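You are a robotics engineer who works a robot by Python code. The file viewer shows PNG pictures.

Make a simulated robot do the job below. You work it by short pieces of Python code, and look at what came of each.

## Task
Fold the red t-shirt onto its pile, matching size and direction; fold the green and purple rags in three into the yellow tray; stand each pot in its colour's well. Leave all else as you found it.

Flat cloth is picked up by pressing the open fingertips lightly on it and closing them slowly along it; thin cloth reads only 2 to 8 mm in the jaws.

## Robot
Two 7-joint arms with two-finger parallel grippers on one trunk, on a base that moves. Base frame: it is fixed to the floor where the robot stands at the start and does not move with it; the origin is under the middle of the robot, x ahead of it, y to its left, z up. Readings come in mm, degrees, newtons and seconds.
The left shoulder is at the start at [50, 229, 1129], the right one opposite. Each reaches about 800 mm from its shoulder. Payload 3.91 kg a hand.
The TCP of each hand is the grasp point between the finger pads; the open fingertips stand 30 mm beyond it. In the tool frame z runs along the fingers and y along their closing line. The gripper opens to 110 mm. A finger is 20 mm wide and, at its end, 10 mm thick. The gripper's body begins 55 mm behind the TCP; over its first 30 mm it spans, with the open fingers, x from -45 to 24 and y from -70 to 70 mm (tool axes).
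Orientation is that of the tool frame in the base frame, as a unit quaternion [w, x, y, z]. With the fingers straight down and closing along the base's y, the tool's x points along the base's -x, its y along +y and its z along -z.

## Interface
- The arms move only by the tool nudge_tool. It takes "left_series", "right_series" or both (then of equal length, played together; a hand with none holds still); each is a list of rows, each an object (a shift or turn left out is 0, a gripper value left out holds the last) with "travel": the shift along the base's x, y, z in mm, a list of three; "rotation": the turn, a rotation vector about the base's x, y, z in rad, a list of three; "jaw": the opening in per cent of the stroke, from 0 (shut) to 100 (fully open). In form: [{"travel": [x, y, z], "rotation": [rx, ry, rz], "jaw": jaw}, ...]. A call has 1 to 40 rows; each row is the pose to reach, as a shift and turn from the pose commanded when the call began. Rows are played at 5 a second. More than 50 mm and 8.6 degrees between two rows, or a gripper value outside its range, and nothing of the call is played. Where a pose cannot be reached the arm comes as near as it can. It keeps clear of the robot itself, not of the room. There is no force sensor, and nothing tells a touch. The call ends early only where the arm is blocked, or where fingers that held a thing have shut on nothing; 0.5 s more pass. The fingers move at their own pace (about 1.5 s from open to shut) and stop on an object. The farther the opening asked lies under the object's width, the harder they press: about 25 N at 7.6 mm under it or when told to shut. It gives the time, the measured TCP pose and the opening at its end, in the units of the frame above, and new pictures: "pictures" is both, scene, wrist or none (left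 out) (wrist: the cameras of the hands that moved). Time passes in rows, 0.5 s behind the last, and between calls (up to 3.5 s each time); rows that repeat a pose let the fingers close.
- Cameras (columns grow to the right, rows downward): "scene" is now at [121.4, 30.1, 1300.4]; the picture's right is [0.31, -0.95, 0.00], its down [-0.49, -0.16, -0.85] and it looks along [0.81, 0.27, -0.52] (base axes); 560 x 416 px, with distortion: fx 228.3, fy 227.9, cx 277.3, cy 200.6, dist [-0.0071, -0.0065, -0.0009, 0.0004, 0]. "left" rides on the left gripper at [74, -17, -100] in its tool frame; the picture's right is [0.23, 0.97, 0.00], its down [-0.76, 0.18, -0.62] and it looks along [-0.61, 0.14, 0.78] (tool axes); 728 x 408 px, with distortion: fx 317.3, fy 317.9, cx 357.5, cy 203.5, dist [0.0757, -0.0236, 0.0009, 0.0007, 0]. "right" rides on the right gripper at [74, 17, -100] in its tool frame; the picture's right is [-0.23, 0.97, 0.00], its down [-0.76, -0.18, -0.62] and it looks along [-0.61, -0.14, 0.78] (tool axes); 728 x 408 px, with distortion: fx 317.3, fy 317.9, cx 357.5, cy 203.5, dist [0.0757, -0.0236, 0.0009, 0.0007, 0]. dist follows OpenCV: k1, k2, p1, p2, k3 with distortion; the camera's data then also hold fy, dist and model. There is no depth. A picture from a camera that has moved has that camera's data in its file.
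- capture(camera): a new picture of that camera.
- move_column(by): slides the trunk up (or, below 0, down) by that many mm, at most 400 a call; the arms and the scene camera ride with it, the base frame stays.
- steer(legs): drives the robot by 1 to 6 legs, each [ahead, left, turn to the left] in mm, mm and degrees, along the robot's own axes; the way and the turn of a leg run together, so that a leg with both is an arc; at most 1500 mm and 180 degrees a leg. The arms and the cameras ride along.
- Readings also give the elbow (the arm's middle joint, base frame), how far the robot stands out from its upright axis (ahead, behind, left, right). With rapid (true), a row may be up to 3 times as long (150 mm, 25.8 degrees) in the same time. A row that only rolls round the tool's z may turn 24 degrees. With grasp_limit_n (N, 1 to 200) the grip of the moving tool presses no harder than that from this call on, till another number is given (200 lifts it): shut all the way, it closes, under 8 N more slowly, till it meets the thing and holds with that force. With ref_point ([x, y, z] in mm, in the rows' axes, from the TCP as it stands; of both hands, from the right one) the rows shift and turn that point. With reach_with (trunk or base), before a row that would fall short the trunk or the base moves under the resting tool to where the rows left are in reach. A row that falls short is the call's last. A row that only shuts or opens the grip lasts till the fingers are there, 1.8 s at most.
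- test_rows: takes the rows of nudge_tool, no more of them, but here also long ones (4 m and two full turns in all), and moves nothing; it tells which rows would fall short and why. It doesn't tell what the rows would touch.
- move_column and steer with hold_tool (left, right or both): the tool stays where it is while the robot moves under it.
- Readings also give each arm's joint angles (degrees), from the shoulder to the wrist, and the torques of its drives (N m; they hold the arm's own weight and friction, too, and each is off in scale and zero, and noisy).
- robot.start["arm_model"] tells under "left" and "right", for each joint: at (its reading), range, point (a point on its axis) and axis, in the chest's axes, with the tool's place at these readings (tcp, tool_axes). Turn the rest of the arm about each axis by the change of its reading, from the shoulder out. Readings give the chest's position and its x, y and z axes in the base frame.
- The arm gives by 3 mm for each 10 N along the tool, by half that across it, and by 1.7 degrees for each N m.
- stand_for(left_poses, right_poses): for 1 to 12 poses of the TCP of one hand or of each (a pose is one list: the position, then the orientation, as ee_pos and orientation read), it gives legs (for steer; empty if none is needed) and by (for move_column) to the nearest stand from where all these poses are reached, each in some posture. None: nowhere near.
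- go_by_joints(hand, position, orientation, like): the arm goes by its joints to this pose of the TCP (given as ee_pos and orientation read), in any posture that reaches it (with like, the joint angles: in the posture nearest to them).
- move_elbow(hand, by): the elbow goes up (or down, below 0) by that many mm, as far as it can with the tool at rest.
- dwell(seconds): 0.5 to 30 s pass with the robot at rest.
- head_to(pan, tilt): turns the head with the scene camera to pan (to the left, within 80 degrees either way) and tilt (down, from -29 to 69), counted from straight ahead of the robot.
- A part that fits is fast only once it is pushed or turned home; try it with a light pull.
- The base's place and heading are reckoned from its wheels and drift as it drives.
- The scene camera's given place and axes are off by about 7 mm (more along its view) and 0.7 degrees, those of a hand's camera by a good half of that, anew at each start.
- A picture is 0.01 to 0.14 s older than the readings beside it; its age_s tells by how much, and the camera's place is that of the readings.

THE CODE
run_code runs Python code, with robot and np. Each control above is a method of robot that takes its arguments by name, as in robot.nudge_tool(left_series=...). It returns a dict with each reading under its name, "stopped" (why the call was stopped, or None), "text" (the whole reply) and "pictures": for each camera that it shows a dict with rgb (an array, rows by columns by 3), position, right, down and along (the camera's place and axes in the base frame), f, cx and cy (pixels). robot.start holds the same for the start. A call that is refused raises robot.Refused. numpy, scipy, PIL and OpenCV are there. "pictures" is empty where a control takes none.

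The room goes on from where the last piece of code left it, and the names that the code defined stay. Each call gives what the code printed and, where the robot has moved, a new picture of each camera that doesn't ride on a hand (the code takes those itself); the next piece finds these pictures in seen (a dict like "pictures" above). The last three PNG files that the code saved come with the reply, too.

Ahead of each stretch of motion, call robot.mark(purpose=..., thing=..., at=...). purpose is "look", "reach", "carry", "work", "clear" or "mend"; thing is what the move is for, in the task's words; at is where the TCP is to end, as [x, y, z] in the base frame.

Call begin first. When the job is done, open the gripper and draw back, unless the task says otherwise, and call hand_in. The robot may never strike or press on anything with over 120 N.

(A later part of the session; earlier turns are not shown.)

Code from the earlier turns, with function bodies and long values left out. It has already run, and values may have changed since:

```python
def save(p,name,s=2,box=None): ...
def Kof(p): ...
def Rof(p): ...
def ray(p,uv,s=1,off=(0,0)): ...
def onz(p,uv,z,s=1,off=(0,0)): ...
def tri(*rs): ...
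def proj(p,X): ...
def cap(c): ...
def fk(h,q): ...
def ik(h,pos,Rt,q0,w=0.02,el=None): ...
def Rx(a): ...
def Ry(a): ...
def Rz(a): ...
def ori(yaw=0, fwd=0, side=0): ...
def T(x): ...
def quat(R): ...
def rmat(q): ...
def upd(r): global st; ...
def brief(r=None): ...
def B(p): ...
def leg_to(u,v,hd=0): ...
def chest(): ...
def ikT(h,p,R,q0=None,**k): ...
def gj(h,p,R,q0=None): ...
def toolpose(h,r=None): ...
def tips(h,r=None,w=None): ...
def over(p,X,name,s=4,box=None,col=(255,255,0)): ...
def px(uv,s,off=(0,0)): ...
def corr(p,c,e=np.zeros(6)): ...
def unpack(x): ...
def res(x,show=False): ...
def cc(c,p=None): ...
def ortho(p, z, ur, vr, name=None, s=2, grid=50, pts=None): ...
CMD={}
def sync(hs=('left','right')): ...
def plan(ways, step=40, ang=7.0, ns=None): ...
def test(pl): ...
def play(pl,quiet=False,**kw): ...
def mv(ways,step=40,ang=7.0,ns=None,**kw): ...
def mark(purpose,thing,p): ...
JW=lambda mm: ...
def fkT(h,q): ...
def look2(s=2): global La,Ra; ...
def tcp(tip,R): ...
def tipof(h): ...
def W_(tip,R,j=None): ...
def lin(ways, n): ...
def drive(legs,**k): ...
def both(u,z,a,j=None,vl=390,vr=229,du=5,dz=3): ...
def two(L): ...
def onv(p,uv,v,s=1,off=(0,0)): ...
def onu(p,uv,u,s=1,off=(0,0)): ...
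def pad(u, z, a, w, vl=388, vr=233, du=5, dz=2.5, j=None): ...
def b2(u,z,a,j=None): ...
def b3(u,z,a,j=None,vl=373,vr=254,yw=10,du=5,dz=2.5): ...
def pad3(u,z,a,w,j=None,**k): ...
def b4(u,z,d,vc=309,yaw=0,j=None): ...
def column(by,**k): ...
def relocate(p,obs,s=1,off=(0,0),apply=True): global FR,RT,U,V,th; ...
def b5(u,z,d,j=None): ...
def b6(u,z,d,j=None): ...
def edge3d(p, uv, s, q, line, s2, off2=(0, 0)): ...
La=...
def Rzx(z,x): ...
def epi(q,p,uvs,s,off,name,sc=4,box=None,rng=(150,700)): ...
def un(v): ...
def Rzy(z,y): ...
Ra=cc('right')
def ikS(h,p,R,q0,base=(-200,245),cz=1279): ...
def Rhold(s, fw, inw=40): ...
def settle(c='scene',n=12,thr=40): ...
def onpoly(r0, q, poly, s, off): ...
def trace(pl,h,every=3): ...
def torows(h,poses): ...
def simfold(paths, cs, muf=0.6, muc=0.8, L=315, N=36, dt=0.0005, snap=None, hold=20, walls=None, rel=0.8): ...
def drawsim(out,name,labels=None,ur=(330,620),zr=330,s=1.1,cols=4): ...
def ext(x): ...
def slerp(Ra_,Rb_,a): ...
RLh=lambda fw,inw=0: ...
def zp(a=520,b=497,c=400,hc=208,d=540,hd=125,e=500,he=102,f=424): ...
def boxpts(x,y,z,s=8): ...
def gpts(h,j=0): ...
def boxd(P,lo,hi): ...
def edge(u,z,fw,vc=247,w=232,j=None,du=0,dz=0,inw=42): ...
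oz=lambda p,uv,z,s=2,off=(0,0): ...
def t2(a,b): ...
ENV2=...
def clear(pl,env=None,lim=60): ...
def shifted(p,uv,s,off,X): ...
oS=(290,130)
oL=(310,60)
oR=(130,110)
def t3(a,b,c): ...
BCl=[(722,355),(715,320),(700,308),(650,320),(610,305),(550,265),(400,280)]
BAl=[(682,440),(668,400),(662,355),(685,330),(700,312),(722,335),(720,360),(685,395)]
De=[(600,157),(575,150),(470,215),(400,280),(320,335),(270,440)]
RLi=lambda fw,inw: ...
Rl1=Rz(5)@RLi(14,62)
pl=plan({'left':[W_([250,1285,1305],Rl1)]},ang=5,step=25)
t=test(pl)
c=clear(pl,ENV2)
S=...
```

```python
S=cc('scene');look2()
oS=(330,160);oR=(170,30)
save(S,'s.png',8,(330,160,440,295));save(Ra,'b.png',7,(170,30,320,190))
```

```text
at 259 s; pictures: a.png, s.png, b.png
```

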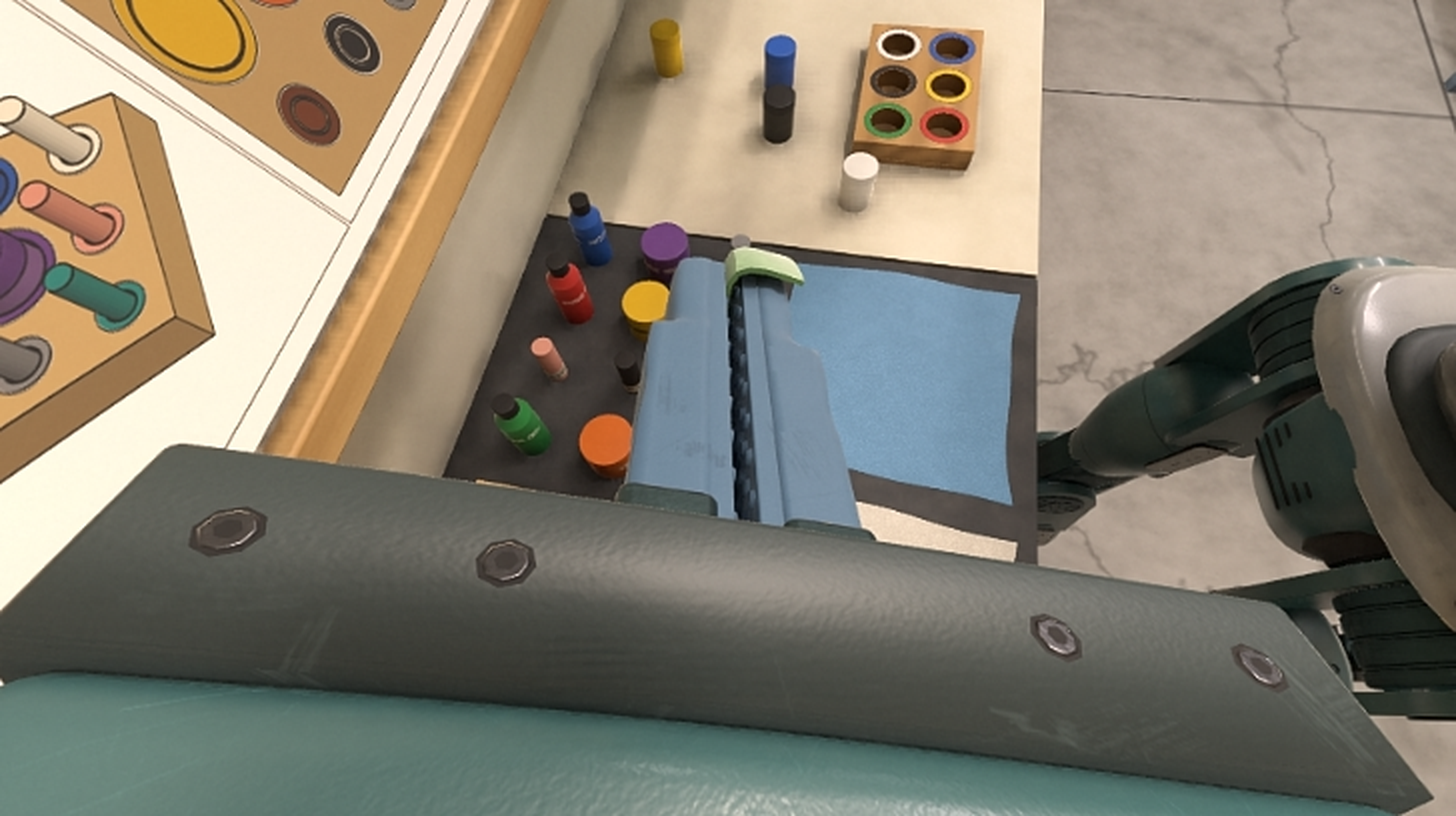

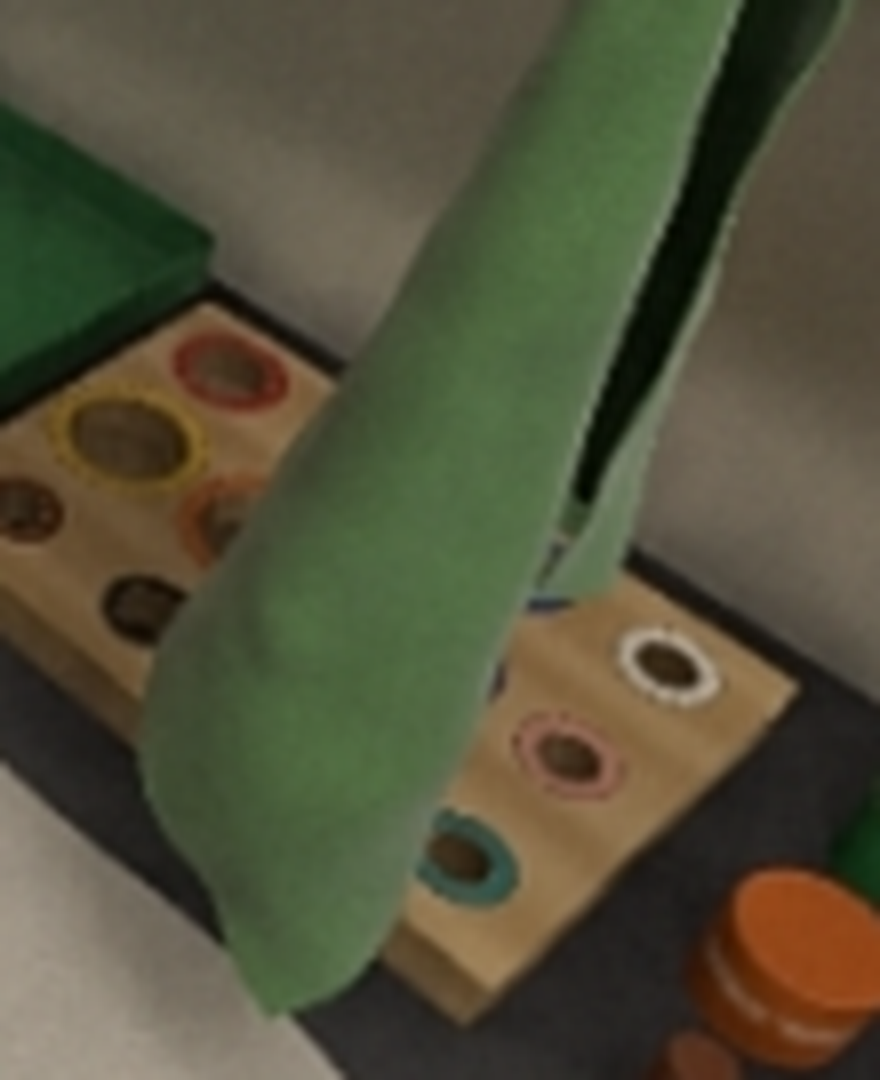

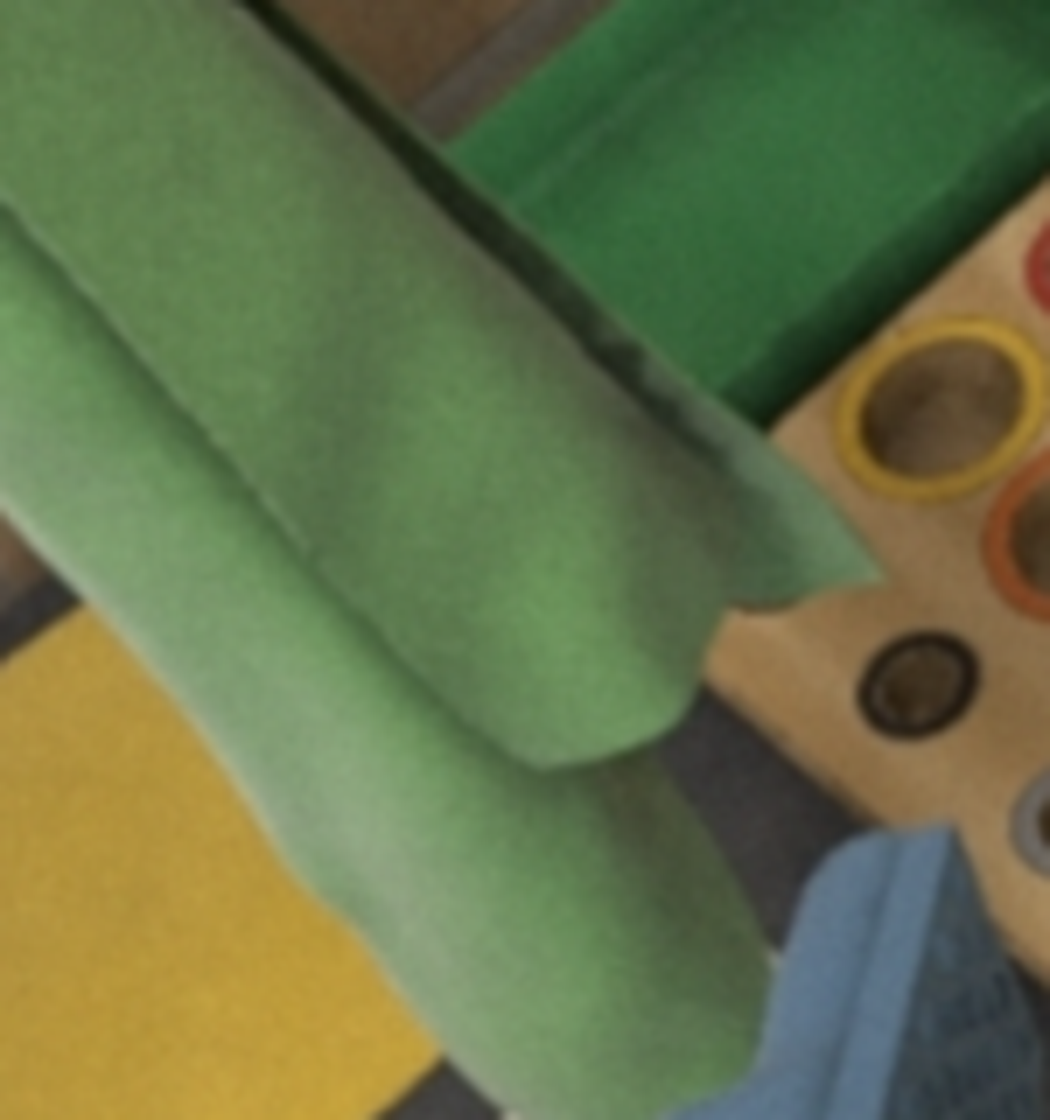

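```python
def t2(a,c):
    X,e=tri(ray(S,a,8,oS),ray(Ra,c,7,oR));return T(X).round(1),e
print('B',t2((540,597),(540,770)),t2((610,597),(680,725)))
BAs=[(540,597),(570,550),(600,490),(660,370),(715,250),(760,140),(830,30)]
for uv in [(540,770),(440,700),(340,590),(220,440),(20,220)]: print('BA',onpoly(ray(Ra,uv,7,oR),S,BAs,8,oS))
BCs=[(540,597),(580,600),(612,595),(628,540)]
for uv in [(600,762),(680,725),(700,680),(725,612)]: print('BC',onpoly(ray(Ra,uv,7,oR),S,BCs,8,oS))
for z in (1060,1040): print('lobe silhouettes',z,oz(S,(510,630),z,8,oS),oz(S,(200,570),z,8,oS),oz(Ra,(250,810),z,7,oR))
epi(S,Ra,[(540,770),(885,578),(680,725)],7,oR,'s.png',8,(330,160,440,295),(300,600))
print(T(S['position']),T(Ra['position']))
```

```text
B (array([ 241.6, 1256.3, 1072. ]), [0.1, 0.1]) (array([ 263.6, 1247.5, 1066.1]), [1.2, 1.2])
BA (array([ 241.6, 1256.3, 1072. ]), 0.1)
BA (array([ 237.6, 1254.5, 1098.9]), 0.1)
BA (array([ 238.2, 1255.3, 1125.1]), 0.0)
BA (array([ 240.5, 1256.6, 1153.5]), 0.1)
BA (array([ 241.2, 1258.7, 1189.3]), 0.1)
BC (array([ 249.9, 1252.1, 1068.9]), 0.0)
BC (array([ 264. , 1247.2, 1067.9]), 0.1)
BC (array([ 272. , 1250.3, 1069.3]), 0.0)
BC (array([ 282.6, 1254.8, 1069.9]), 1.9)
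lobe silhouettes 1060 [ 238. 1258. 1060.] [ 190. 1320. 1060.] [ 201. 1306. 1060.]
lobe silhouettes 1040 [ 258. 1263. 1040.] [ 208. 1328. 1040.] [ 199. 1328. 1040.]
[-137.1 1165.4 1433.6] [ 228.9  968.8 1366.8]
at 259 s; pictures: s.png
```

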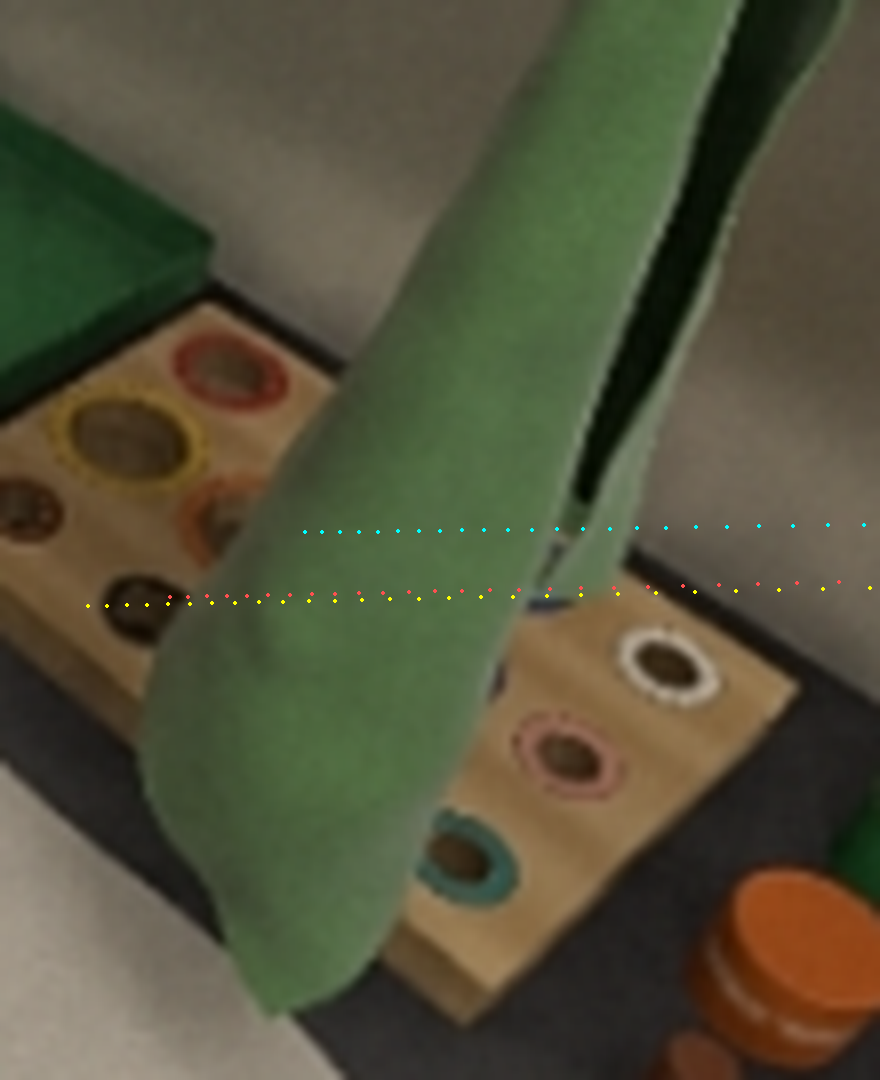

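```python
Rl0=CMD['left'][1].copy();Rr0=CMD['right'][1].copy();tl0=tipof('left');tr0=tipof('right')
Rr1=Rzx([0.6,0.8,-0.08],[0,0,1]);tlE=np.array([245,1255,1310.]);trE=np.array([210,1155,1095.])
L=[]
for a in (0.33,0.67,1):
    L.append((W_(tl0+(tlE-tl0)*a,Rz(5+75*a)@RLi(14-6*a,62-32*min(1,a*1.3))),W_(tr0+(trE-tr0)*a,slerp(Rr0,Rr1,a),JW(30))))
pl=plan(two(L),ang=7,step=25,ns=[4,4,6]);t=test(pl);trace(pl,'left',5);trace(pl,'right',2);c=clear(pl,ENV2)
```

```text
16 rows: every row is in reach
5 [116.  57. -89. 109. -67.  57. -19.] 0.0 el [ -67. 1601. 1360.] wr [ 140. 1402. 1450.]
10 [129.  43. -97. 109. -79.  72.  23.] 0.0 el [ -39. 1553. 1427.] wr [ 127. 1309. 1488.]
15 [ 133.   34. -101.  105.  -80.   80.   47.] 0.0 el [ -24. 1513. 1460.] wr [ 130. 1257. 1497.]
16 [ 134.   32. -102.  104.  -80.   81.   51.] 0.0 el [ -21. 1505. 1466.] wr [ 132. 1248. 1499.]
2 [ 123.   64. -118.  133. -122.   26.   49.] 0.0 el [  21.  624. 1354.] wr [ 134.  900. 1317.]
4 [ 111.   64. -112.  135. -141.   27.   62.] 0.0 el [  35.  627. 1328.] wr [ 124.  911. 1286.]
6 [  99.   63. -106.  137. -158.   30.   72.] 0.0 el [  48.  633. 1299.] wr [ 115.  922. 1255.]
8 [  71.   61.  -83.  137. -164.   34.   65.] 0.0 el [  50.  639. 1227.] wr [ 106.  935. 1222.]
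10 [  41.   53.  -58.  136. -164.   36.   48.] 0.0 el [  26.  660. 1135.] wr [  97.  947. 1191.]
12 [  24.   44.  -46.  135. -164.   36.   34.] 0.0 el [  -8.  689. 1073.] wr [  90.  958. 1164.]
14 [  14.   36.  -41.  132. -164.   33.   22.] 0.0 el [ -42.  717. 1033.] wr [  84.  969. 1137.]
16 [   8.   31.  -39.  130. -164.   28.   14.] 0.0 el [ -70.  739. 1012.] wr [  78.  980. 1112.]
left {}
right {}
at 259 s; pictures: scene
```

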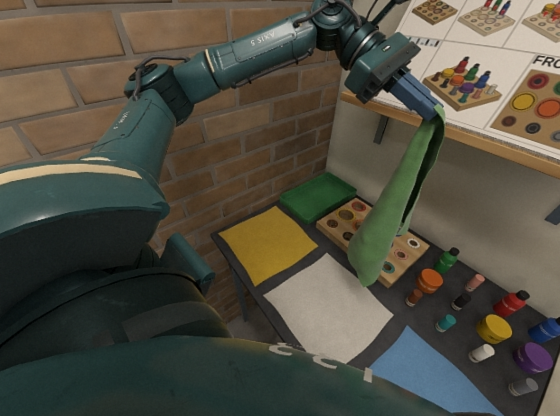

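```python
mark('reach','green rag',pl['right'][-1][0]);play(pl);upd(robot.dwell(seconds=2.0))
S=cc('scene');save(S,'s.png',2.5);look2()
```

```text
t 263.1 stopped None base [84.3, 853.9, 16.8] chest [83.1, 857.9, 1280.2] out [500.0, 300.0, 440.0, 440.0]
  left T [ 230.3 1254.3 1335.2] w 1.8 q [ 134.6   32.  -102.7  104.   -79.    80.3   50.8] el [ -22.9 1504.1 1469. ] tq [15.4 -1.   6.6 -3.5 -0.4 -0.2  0. ]
  right T [ 192.7 1130.8 1097.7] w 31.3 q [   7.7   30.2  -38.1  129.9 -164.    28.8   13.7] el [ -71.2  740.5 1011.1] tq [ 7.8  1.3  2.8  5.8 -0.  -0.8 -0.1]
  err {'left': array([ 0.7,  0.2, -0.5]), 'right': array([ 0.7, -0.3,  0.3])}
at 266 s; pictures: scene, s.png, a.png, b.png
```

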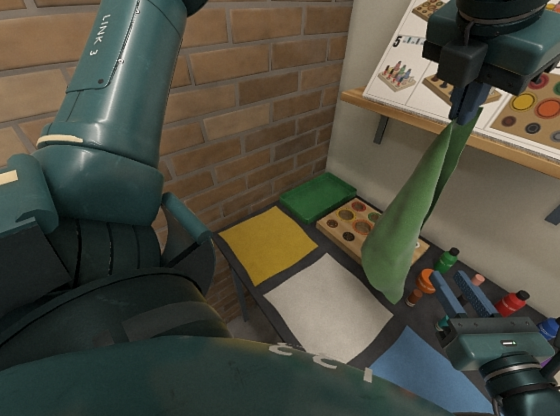

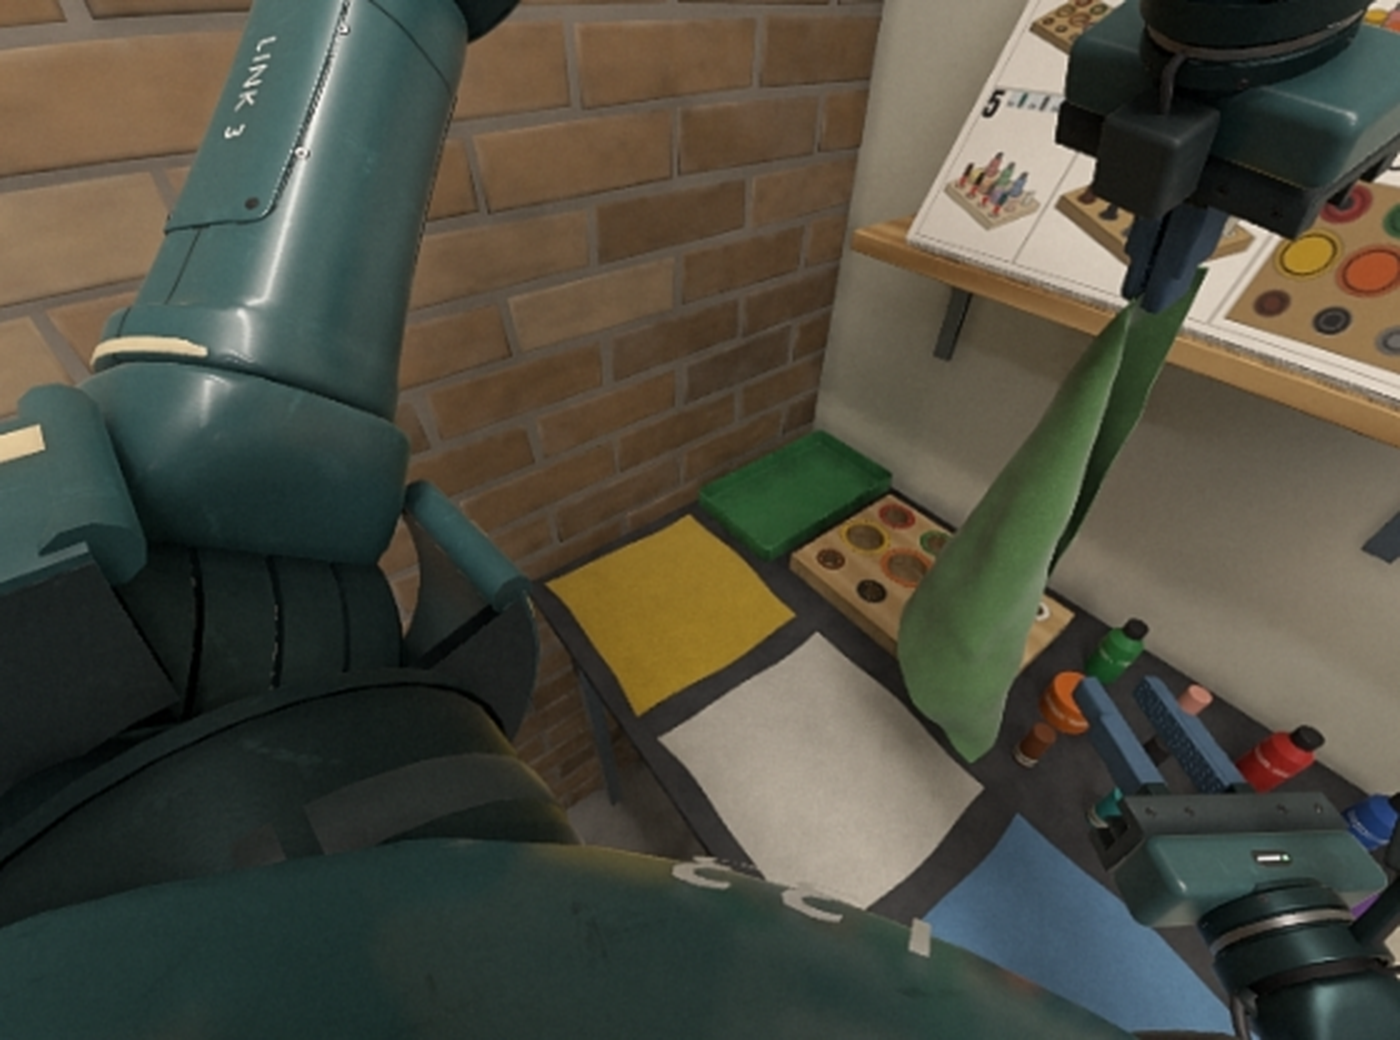

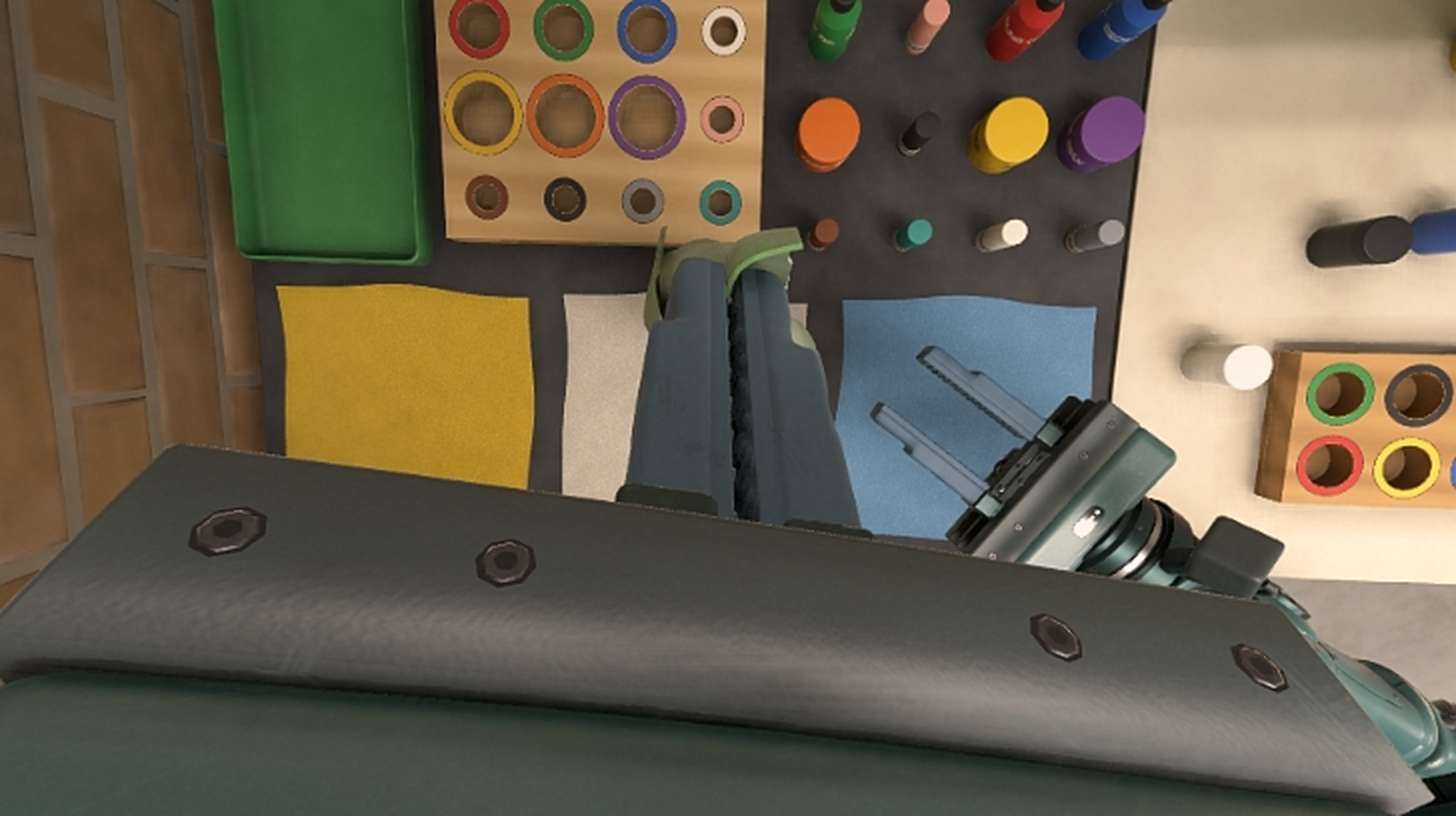

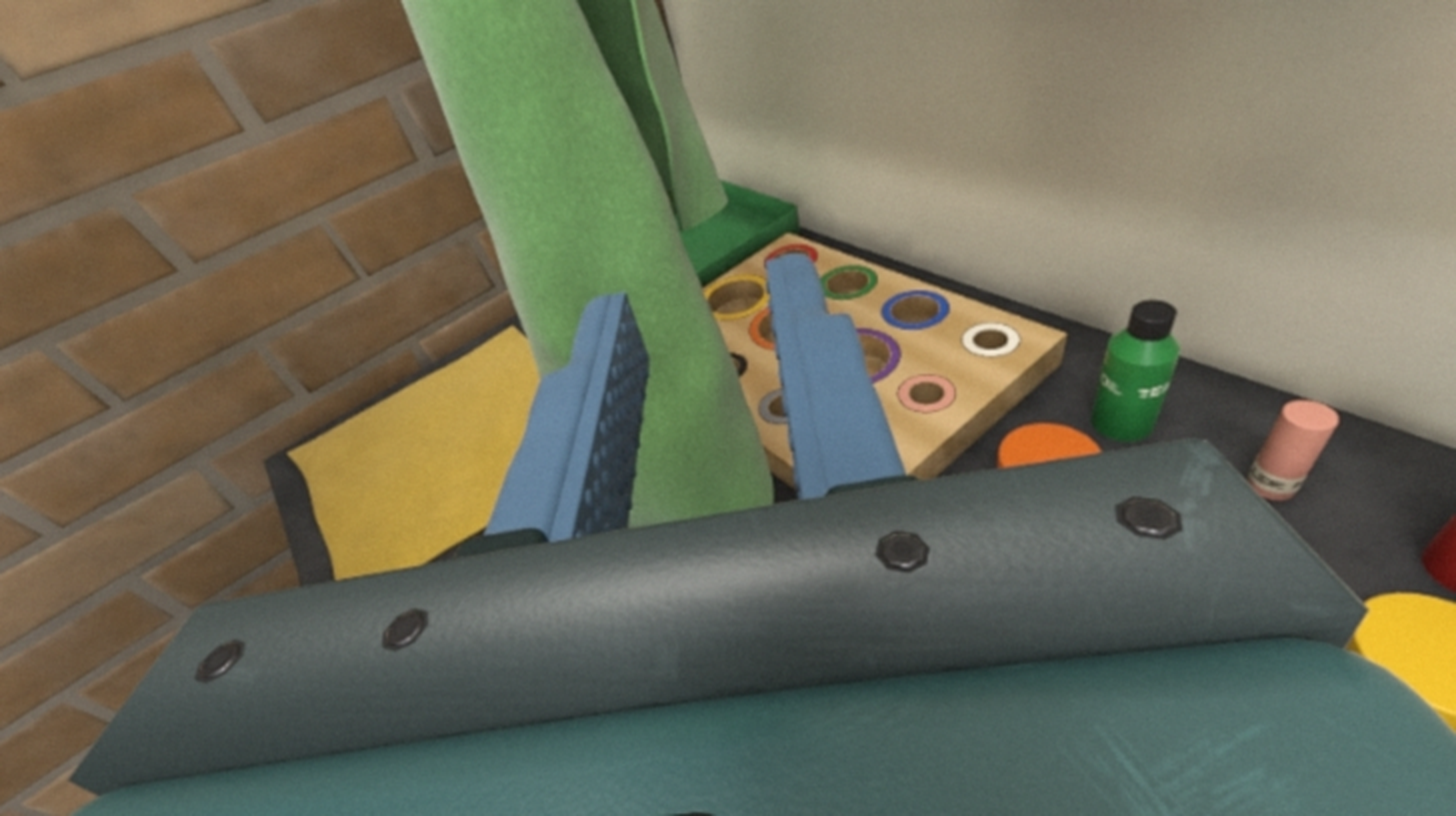

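```python
S=cc('scene');look2()
oS=(380,170);oR=(270,0);oL=(310,100)
save(S,'s.png',10,(380,170,470,270));save(Ra,'b.png',7,(270,0,400,150));save(La,'a.png',10,(310,100,430,190))
```

```text
at 266 s; pictures: s.png, b.png, a.png
```

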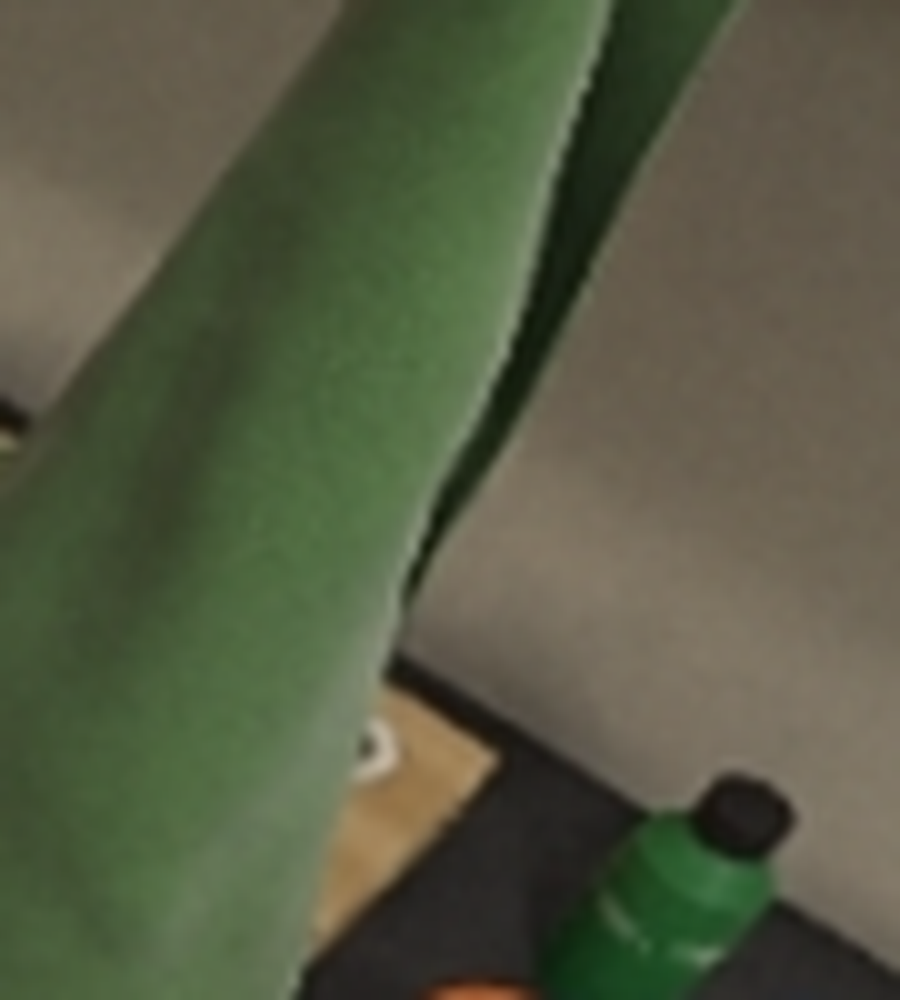

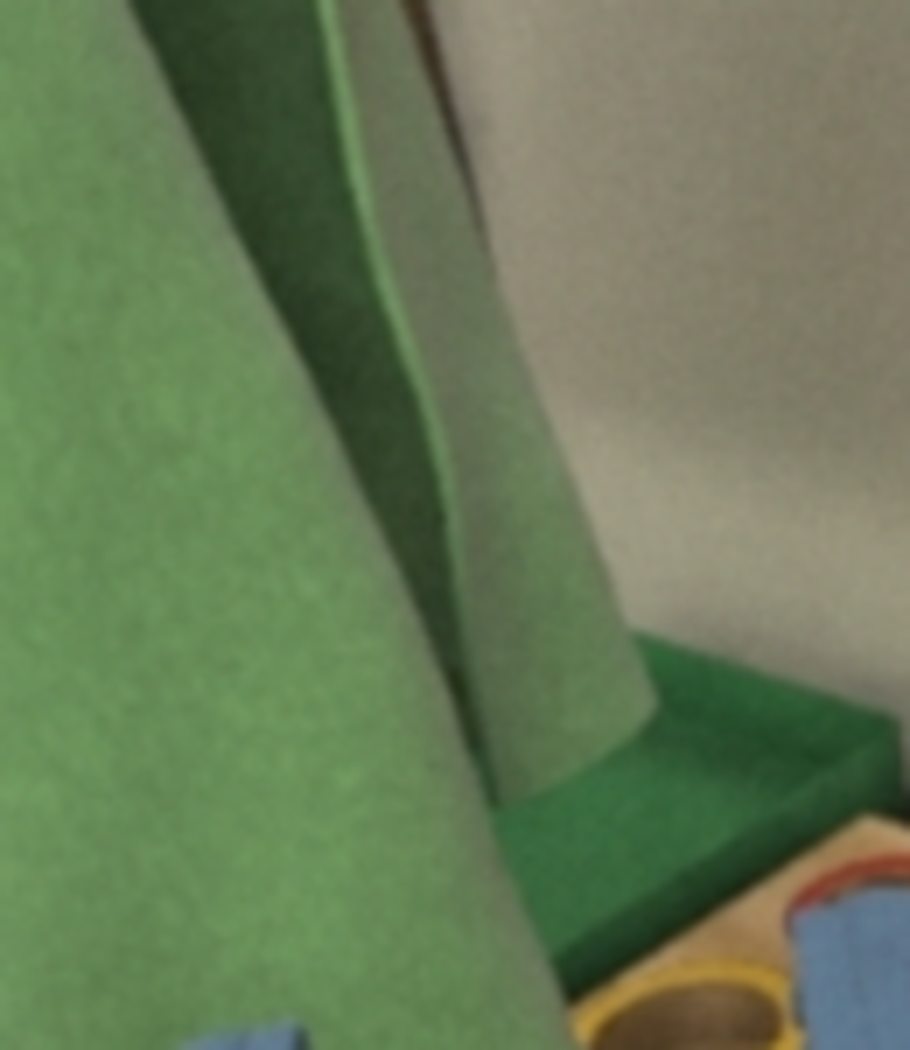

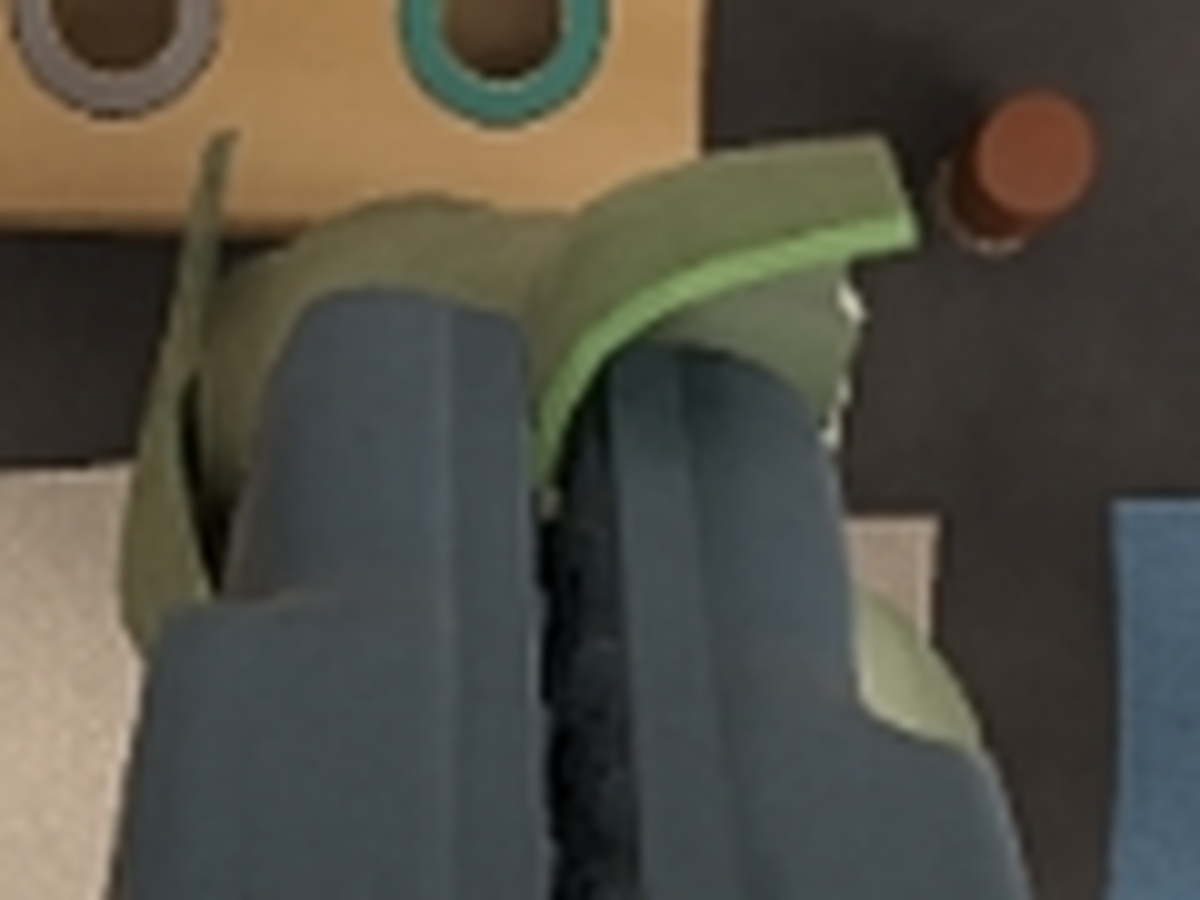

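```python
BAs=[(390,640),(410,595),(450,525),(510,430),(590,280),(660,140),(740,10)]
BAl=[(850,270),(845,290),(858,315),(840,390),(828,440),(815,490)]
for uv in [(325,10),(365,220),(420,390),(450,530),(465,650),(500,800)]: print('BA',uv,onpoly(ray(Ra,uv,7,oR),S,BAs,10,oS),onpoly(ray(Ra,uv,7,oR),La,BAl,10,oL))
# fold: silhouette rays cut with the plane z=1078
for nm,p,pts,s_,off in [('R right',Ra,[(430,620),(500,820),(560,990)],7,oR),('R right2',Ra,[(710,300),(740,380),(770,480)],2,(0,0)),('R left',Ra,[(500,260),(540,370)],2,(0,0)),('S right',S,[(400,600),(350,780),(305,970)],10,oS),('L',La,[(860,590),(930,650),(980,750)],10,oL)]:
    print(nm,[oz(p,uv,1078,s_,off)[:2] for uv in pts],T(p['position']).round(0))
print('BC',oz(Ra,(500,805),1078,7,oR),oz(Ra,(580,765),1076,7,oR),oz(Ra,(655,710),1074,7,oR))
print('D',oz(La,(235,130),1035,10,oL))
```

```text
BA (325, 10) (array([ 254.6, 1228.2, 1141.7]), 0.0) (array([ 254.4, 1227.6, 1141.8]), 0.0)
BA (365, 220) (array([ 253. , 1228. , 1127.3]), 0.0) (array([ 252.5, 1227. , 1127.5]), 0.0)
BA (420, 390) (array([ 253.8, 1227.7, 1113.5]), 0.1) (array([ 252.9, 1226. , 1114.1]), 0.2)
BA (450, 530) (array([ 252.3, 1226.7, 1101.9]), 0.0) (array([ 252.6, 1225.4, 1102.4]), 0.9)
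BA (465, 650) (array([ 251.3, 1226.1, 1093.1]), 1.9) (array([ 251.9, 1225.1, 1091.8]), 2.1)
BA (500, 800) (array([ 254.4, 1226.6, 1082.5]), 7.9) (array([ 251.7, 1224.2, 1077. ]), 3.0)
R right [array([ 268., 1265.]), array([ 245., 1220.]), array([ 231., 1191.])] [ 150. 1046. 1178.]
R right2 [array([ 227., 1181.]), array([ 210., 1147.]), array([ 194., 1119.])] [ 150. 1046. 1178.]
R left [array([ 197., 1269.]), array([ 178., 1196.])] [ 150. 1046. 1178.]
S right [array([ 284., 1233.]), array([ 232., 1216.]), array([ 186., 1199.])] [-137. 1165. 1434.]
L [array([ 243., 1217.]), array([ 236., 1209.]), array([ 224., 1203.])] [ 241. 1253. 1456.]
BC [ 247. 1223. 1078.] [ 259. 1225. 1076.] [ 272. 1230. 1074.]
D [ 300. 1295. 1035.]
at 266 s; pictures: none, as the robot has not moved
```

```python
pl=plan({'left':[W_([245,1255,1318],Rz(86)@RLi(6,10))]},ang=4.5);t=test(pl)
if 'every row' in t['text']:
    mark('work','green rag',pl['left'][-1][0]);play(pl);upd(robot.dwell(seconds=1.5))
    S=cc('scene');look2()
    oS=(360,170);oR=(240,0);oL=(290,40)
    save(S,'s.png',7,(360,170,480,310));save(Ra,'b.png',6,(240,0,420,170));save(La,'a.png',7,(290,40,450,190))
```

```text
5 rows: every row is in reach
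t 267.7 stopped None base [84.3, 853.9, 16.8] chest [83.0, 858.1, 1280.2] out [560.0, 300.0, 390.0, 440.0]
  left T [ 239.5 1252.8 1347.5] w 1.8 q [ 131.5   21.7 -102.5   81.8  -64.2   96.8   45.4] el [   9.5 1456.1 1473.1] tq [17.2 -0.3  5.7 -2.9 -0.3 -0.2  0.1]
  right T [ 191.8 1131.6 1097.3] w 31.3 q [   7.6   30.1  -38.1  130.  -164.1   28.9   13.7] el [ -72.   740.6 1009.9] tq [ 7.4  1.8  2.4  5.5 -0.1 -0.9 -0.1]
  err {'left': array([-0.1,  0.6,  0.1])}
at 270 s; pictures: scene, s.png, b.png, a.png
```

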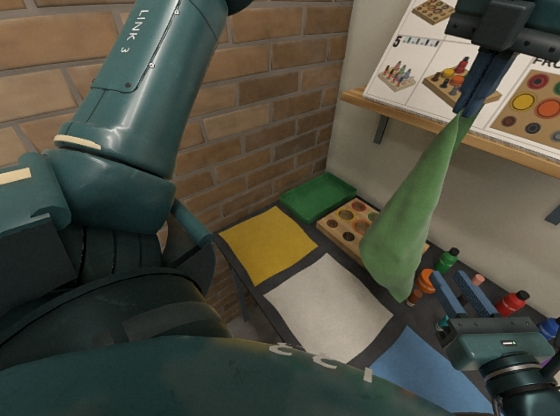

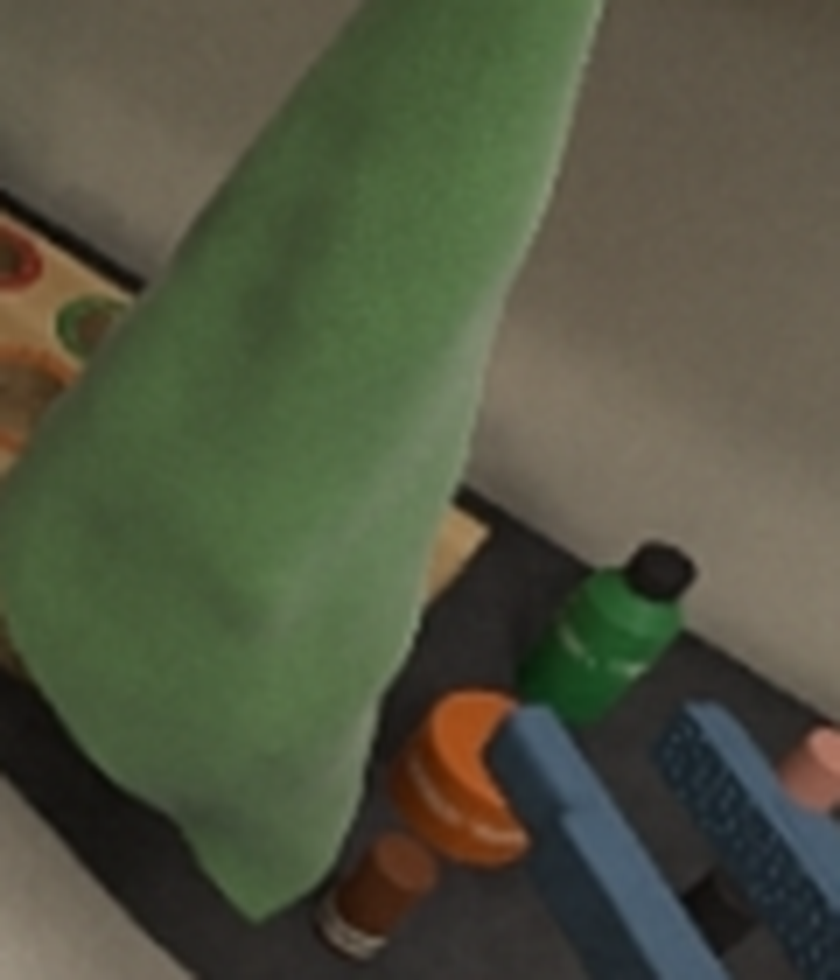

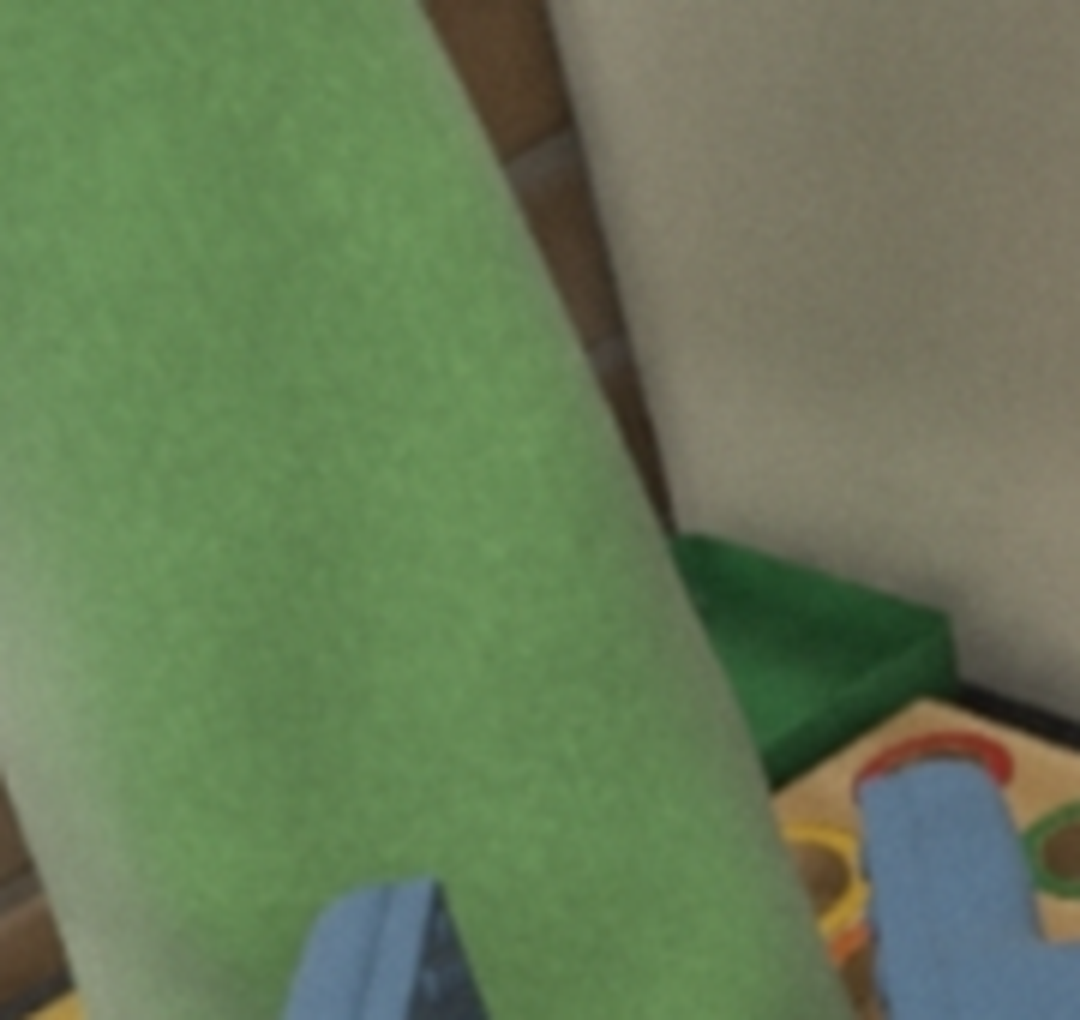

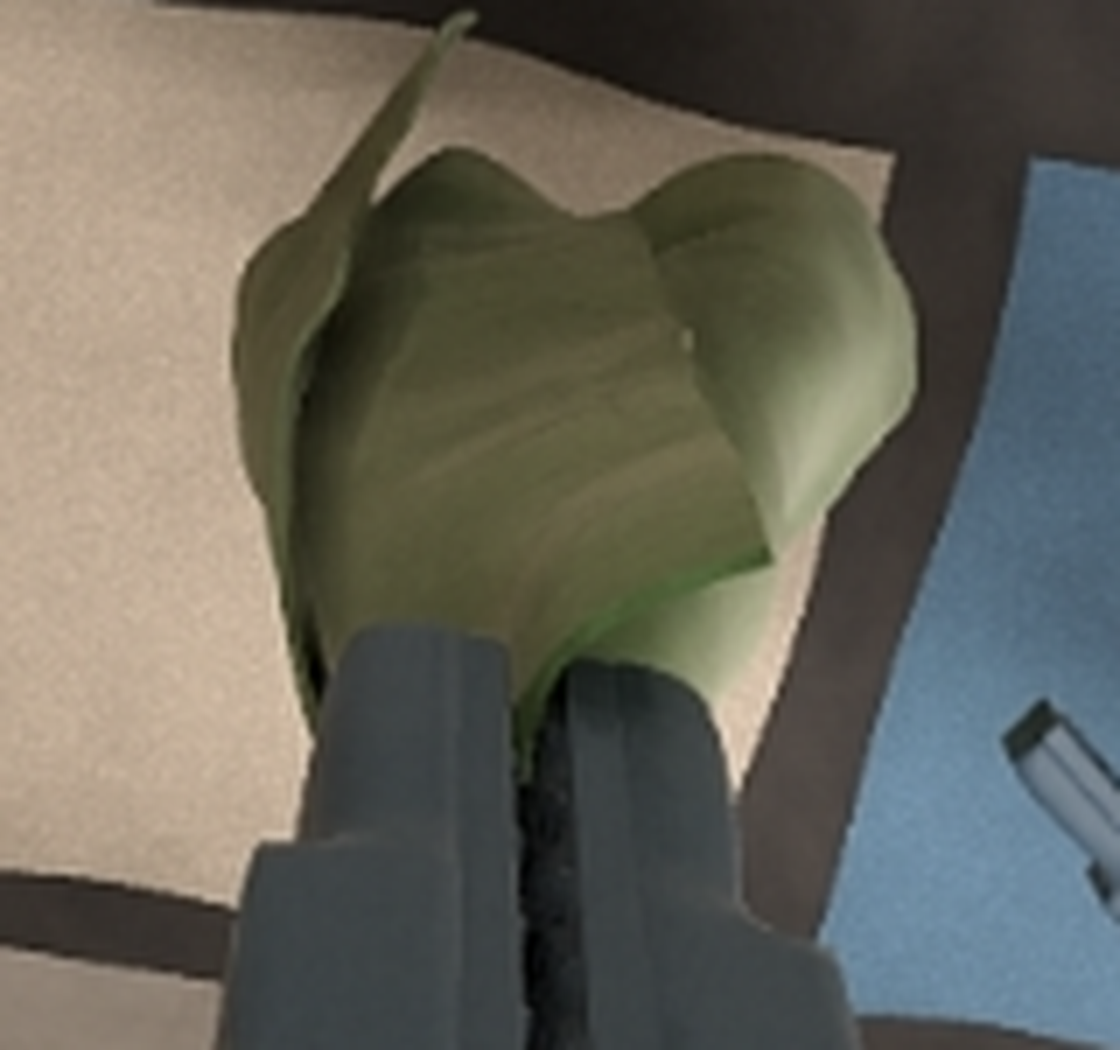

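```python
Rr0=CMD['right'][1].copy();tr0=tipof('right')
for fR in [(0.1,0.99,0),(0.25,0.96,-0.15),(0.35,0.92,-0.2)]:
    Rr1=Rzx(fR,[0,0,1]);f=Rr1[:,2];E=np.array([260,1236,1250.])
    pl=plan({'right':[W_(E-55*f,Rr1,JW(22)),W_(E+28*f,Rr1,JW(22))]},ang=7,step=30);print(fR);t=test(pl);trace(pl,'right',2)
```

```text
(0.1, 0.99, 0)
9 rows: every row is in reach
2 [  31.   40.  -43.  128. -137.   27.   11.] 0.0 el [  19.  709. 1075.] wr [ 134.  964. 1185.]
4 [  46.   42.  -47.  120. -100.   25.  -12.] 0.0 el [  65.  706. 1124.] wr [ 186.  958. 1234.]
6 [ 47.  34. -40. 109. -76.  38. -37.] 0.0 el [  81.  743. 1111.] wr [ 232.  962. 1250.]
8 [ 51.  27. -45. 105. -82.  36. -34.] 0.0 el [ 101.  780. 1114.] wr [ 239. 1009. 1250.]
9 [ 54.  22. -48. 101. -86.  34. -31.] 0.0 el [ 113.  808. 1117.] wr [ 241. 1045. 1250.]
(0.25, 0.96, -0.15)
9 rows: every row is in reach
2 [  28.   36.  -39.  132. -143.   38.   14.] 0.0 el [  14.  726. 1058.] wr [ 115.  969. 1203.]
4 [  44.   37.  -39.  127. -121.   41.    8.] 0.0 el [  67.  728. 1105.] wr [ 153.  967. 1265.]
6 [  51.   34.  -40.  118. -104.   44.   -6.] 0.0 el [  91.  743. 1126.] wr [ 191.  973. 1291.]
8 [  54.   26.  -44.  112. -110.   43.   -4.] 0.0 el [ 110.  785. 1124.] wr [ 205. 1018. 1287.]
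9 [  55.   21.  -47.  107. -114.   42.   -4.] 0.0 el [ 117.  814. 1122.] wr [ 212. 1052. 1279.]
(0.35, 0.92, -0.2)
10 rows: every row is in reach
2 [  24.   33.  -37.  135. -149.   42.   16.] 0.0 el [  -0.  737. 1042.] wr [  98.  974. 1199.]
4 [  38.   33.  -37.  132. -135.   49.   16.] 0.0 el [  54.  744. 1080.] wr [ 123.  974. 1261.]
6 [  47.   31.  -37.  127. -123.   52.   11.] 0.0 el [  86.  755. 1108.] wr [ 150.  979. 1298.]
8 [  51.   27.  -39.  120. -120.   52.    8.] 0.0 el [ 101.  776. 1116.] wr [ 172. 1000. 1304.]
10 [  53.   18.  -45.  110. -127.   49.    7.] 0.0 el [ 115.  829. 1113.] wr [ 193. 1060. 1288.]
at 271 s; pictures: scene
```

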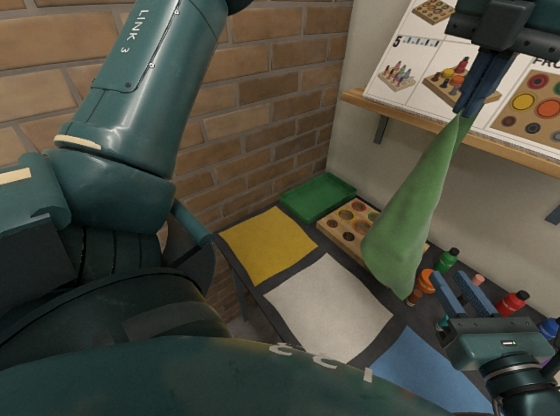

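```python
Rr1=Rzx([0.03,1,0],[0,0,1])
pl=plan({'right':[W_([262,1178,1235],Rr1,JW(24))]},ang=7,step=30);t=test(pl);c=clear(pl,ENV2)
if 'every row' in t['text'] and c>15:
    mark('reach','green rag',pl['right'][-1][0]);play(pl)
    S=cc('scene');look2();save(S,'s.png',5,(360,70,540,270));save(La,'a.png',6,(290,40,490,210))
```

```text
6 rows: every row is in reach
right {'wshelf': (39, 6)}
t 272.6 stopped None base [84.3, 853.9, 16.8] chest [82.9, 857.9, 1279.6] out [560.0, 300.0, 390.0, 480.0]
  left T [ 239.5 1252.  1347.6] w 1.8 q [ 131.5   21.6 -102.5   81.6  -64.2   96.9   45.3] el [   9.4 1455.  1472. ] tq [16.8  0.1  5.9 -2.9 -0.2 -0.1  0.1]
  right T [ 261.3 1148.  1236. ] w 25.4 q [ 52.3  37.3 -47.6 103.5 -57.4  37.1 -53. ] el [  89.3  729.7 1133.9] tq [13.7  1.1  5.4  2.8  0.5 -0.4 -0.1]
  err {'right': array([ 0.2, -0. ,  1. ])}
at 273 s; pictures: scene, b.png, s.png, a.png
```

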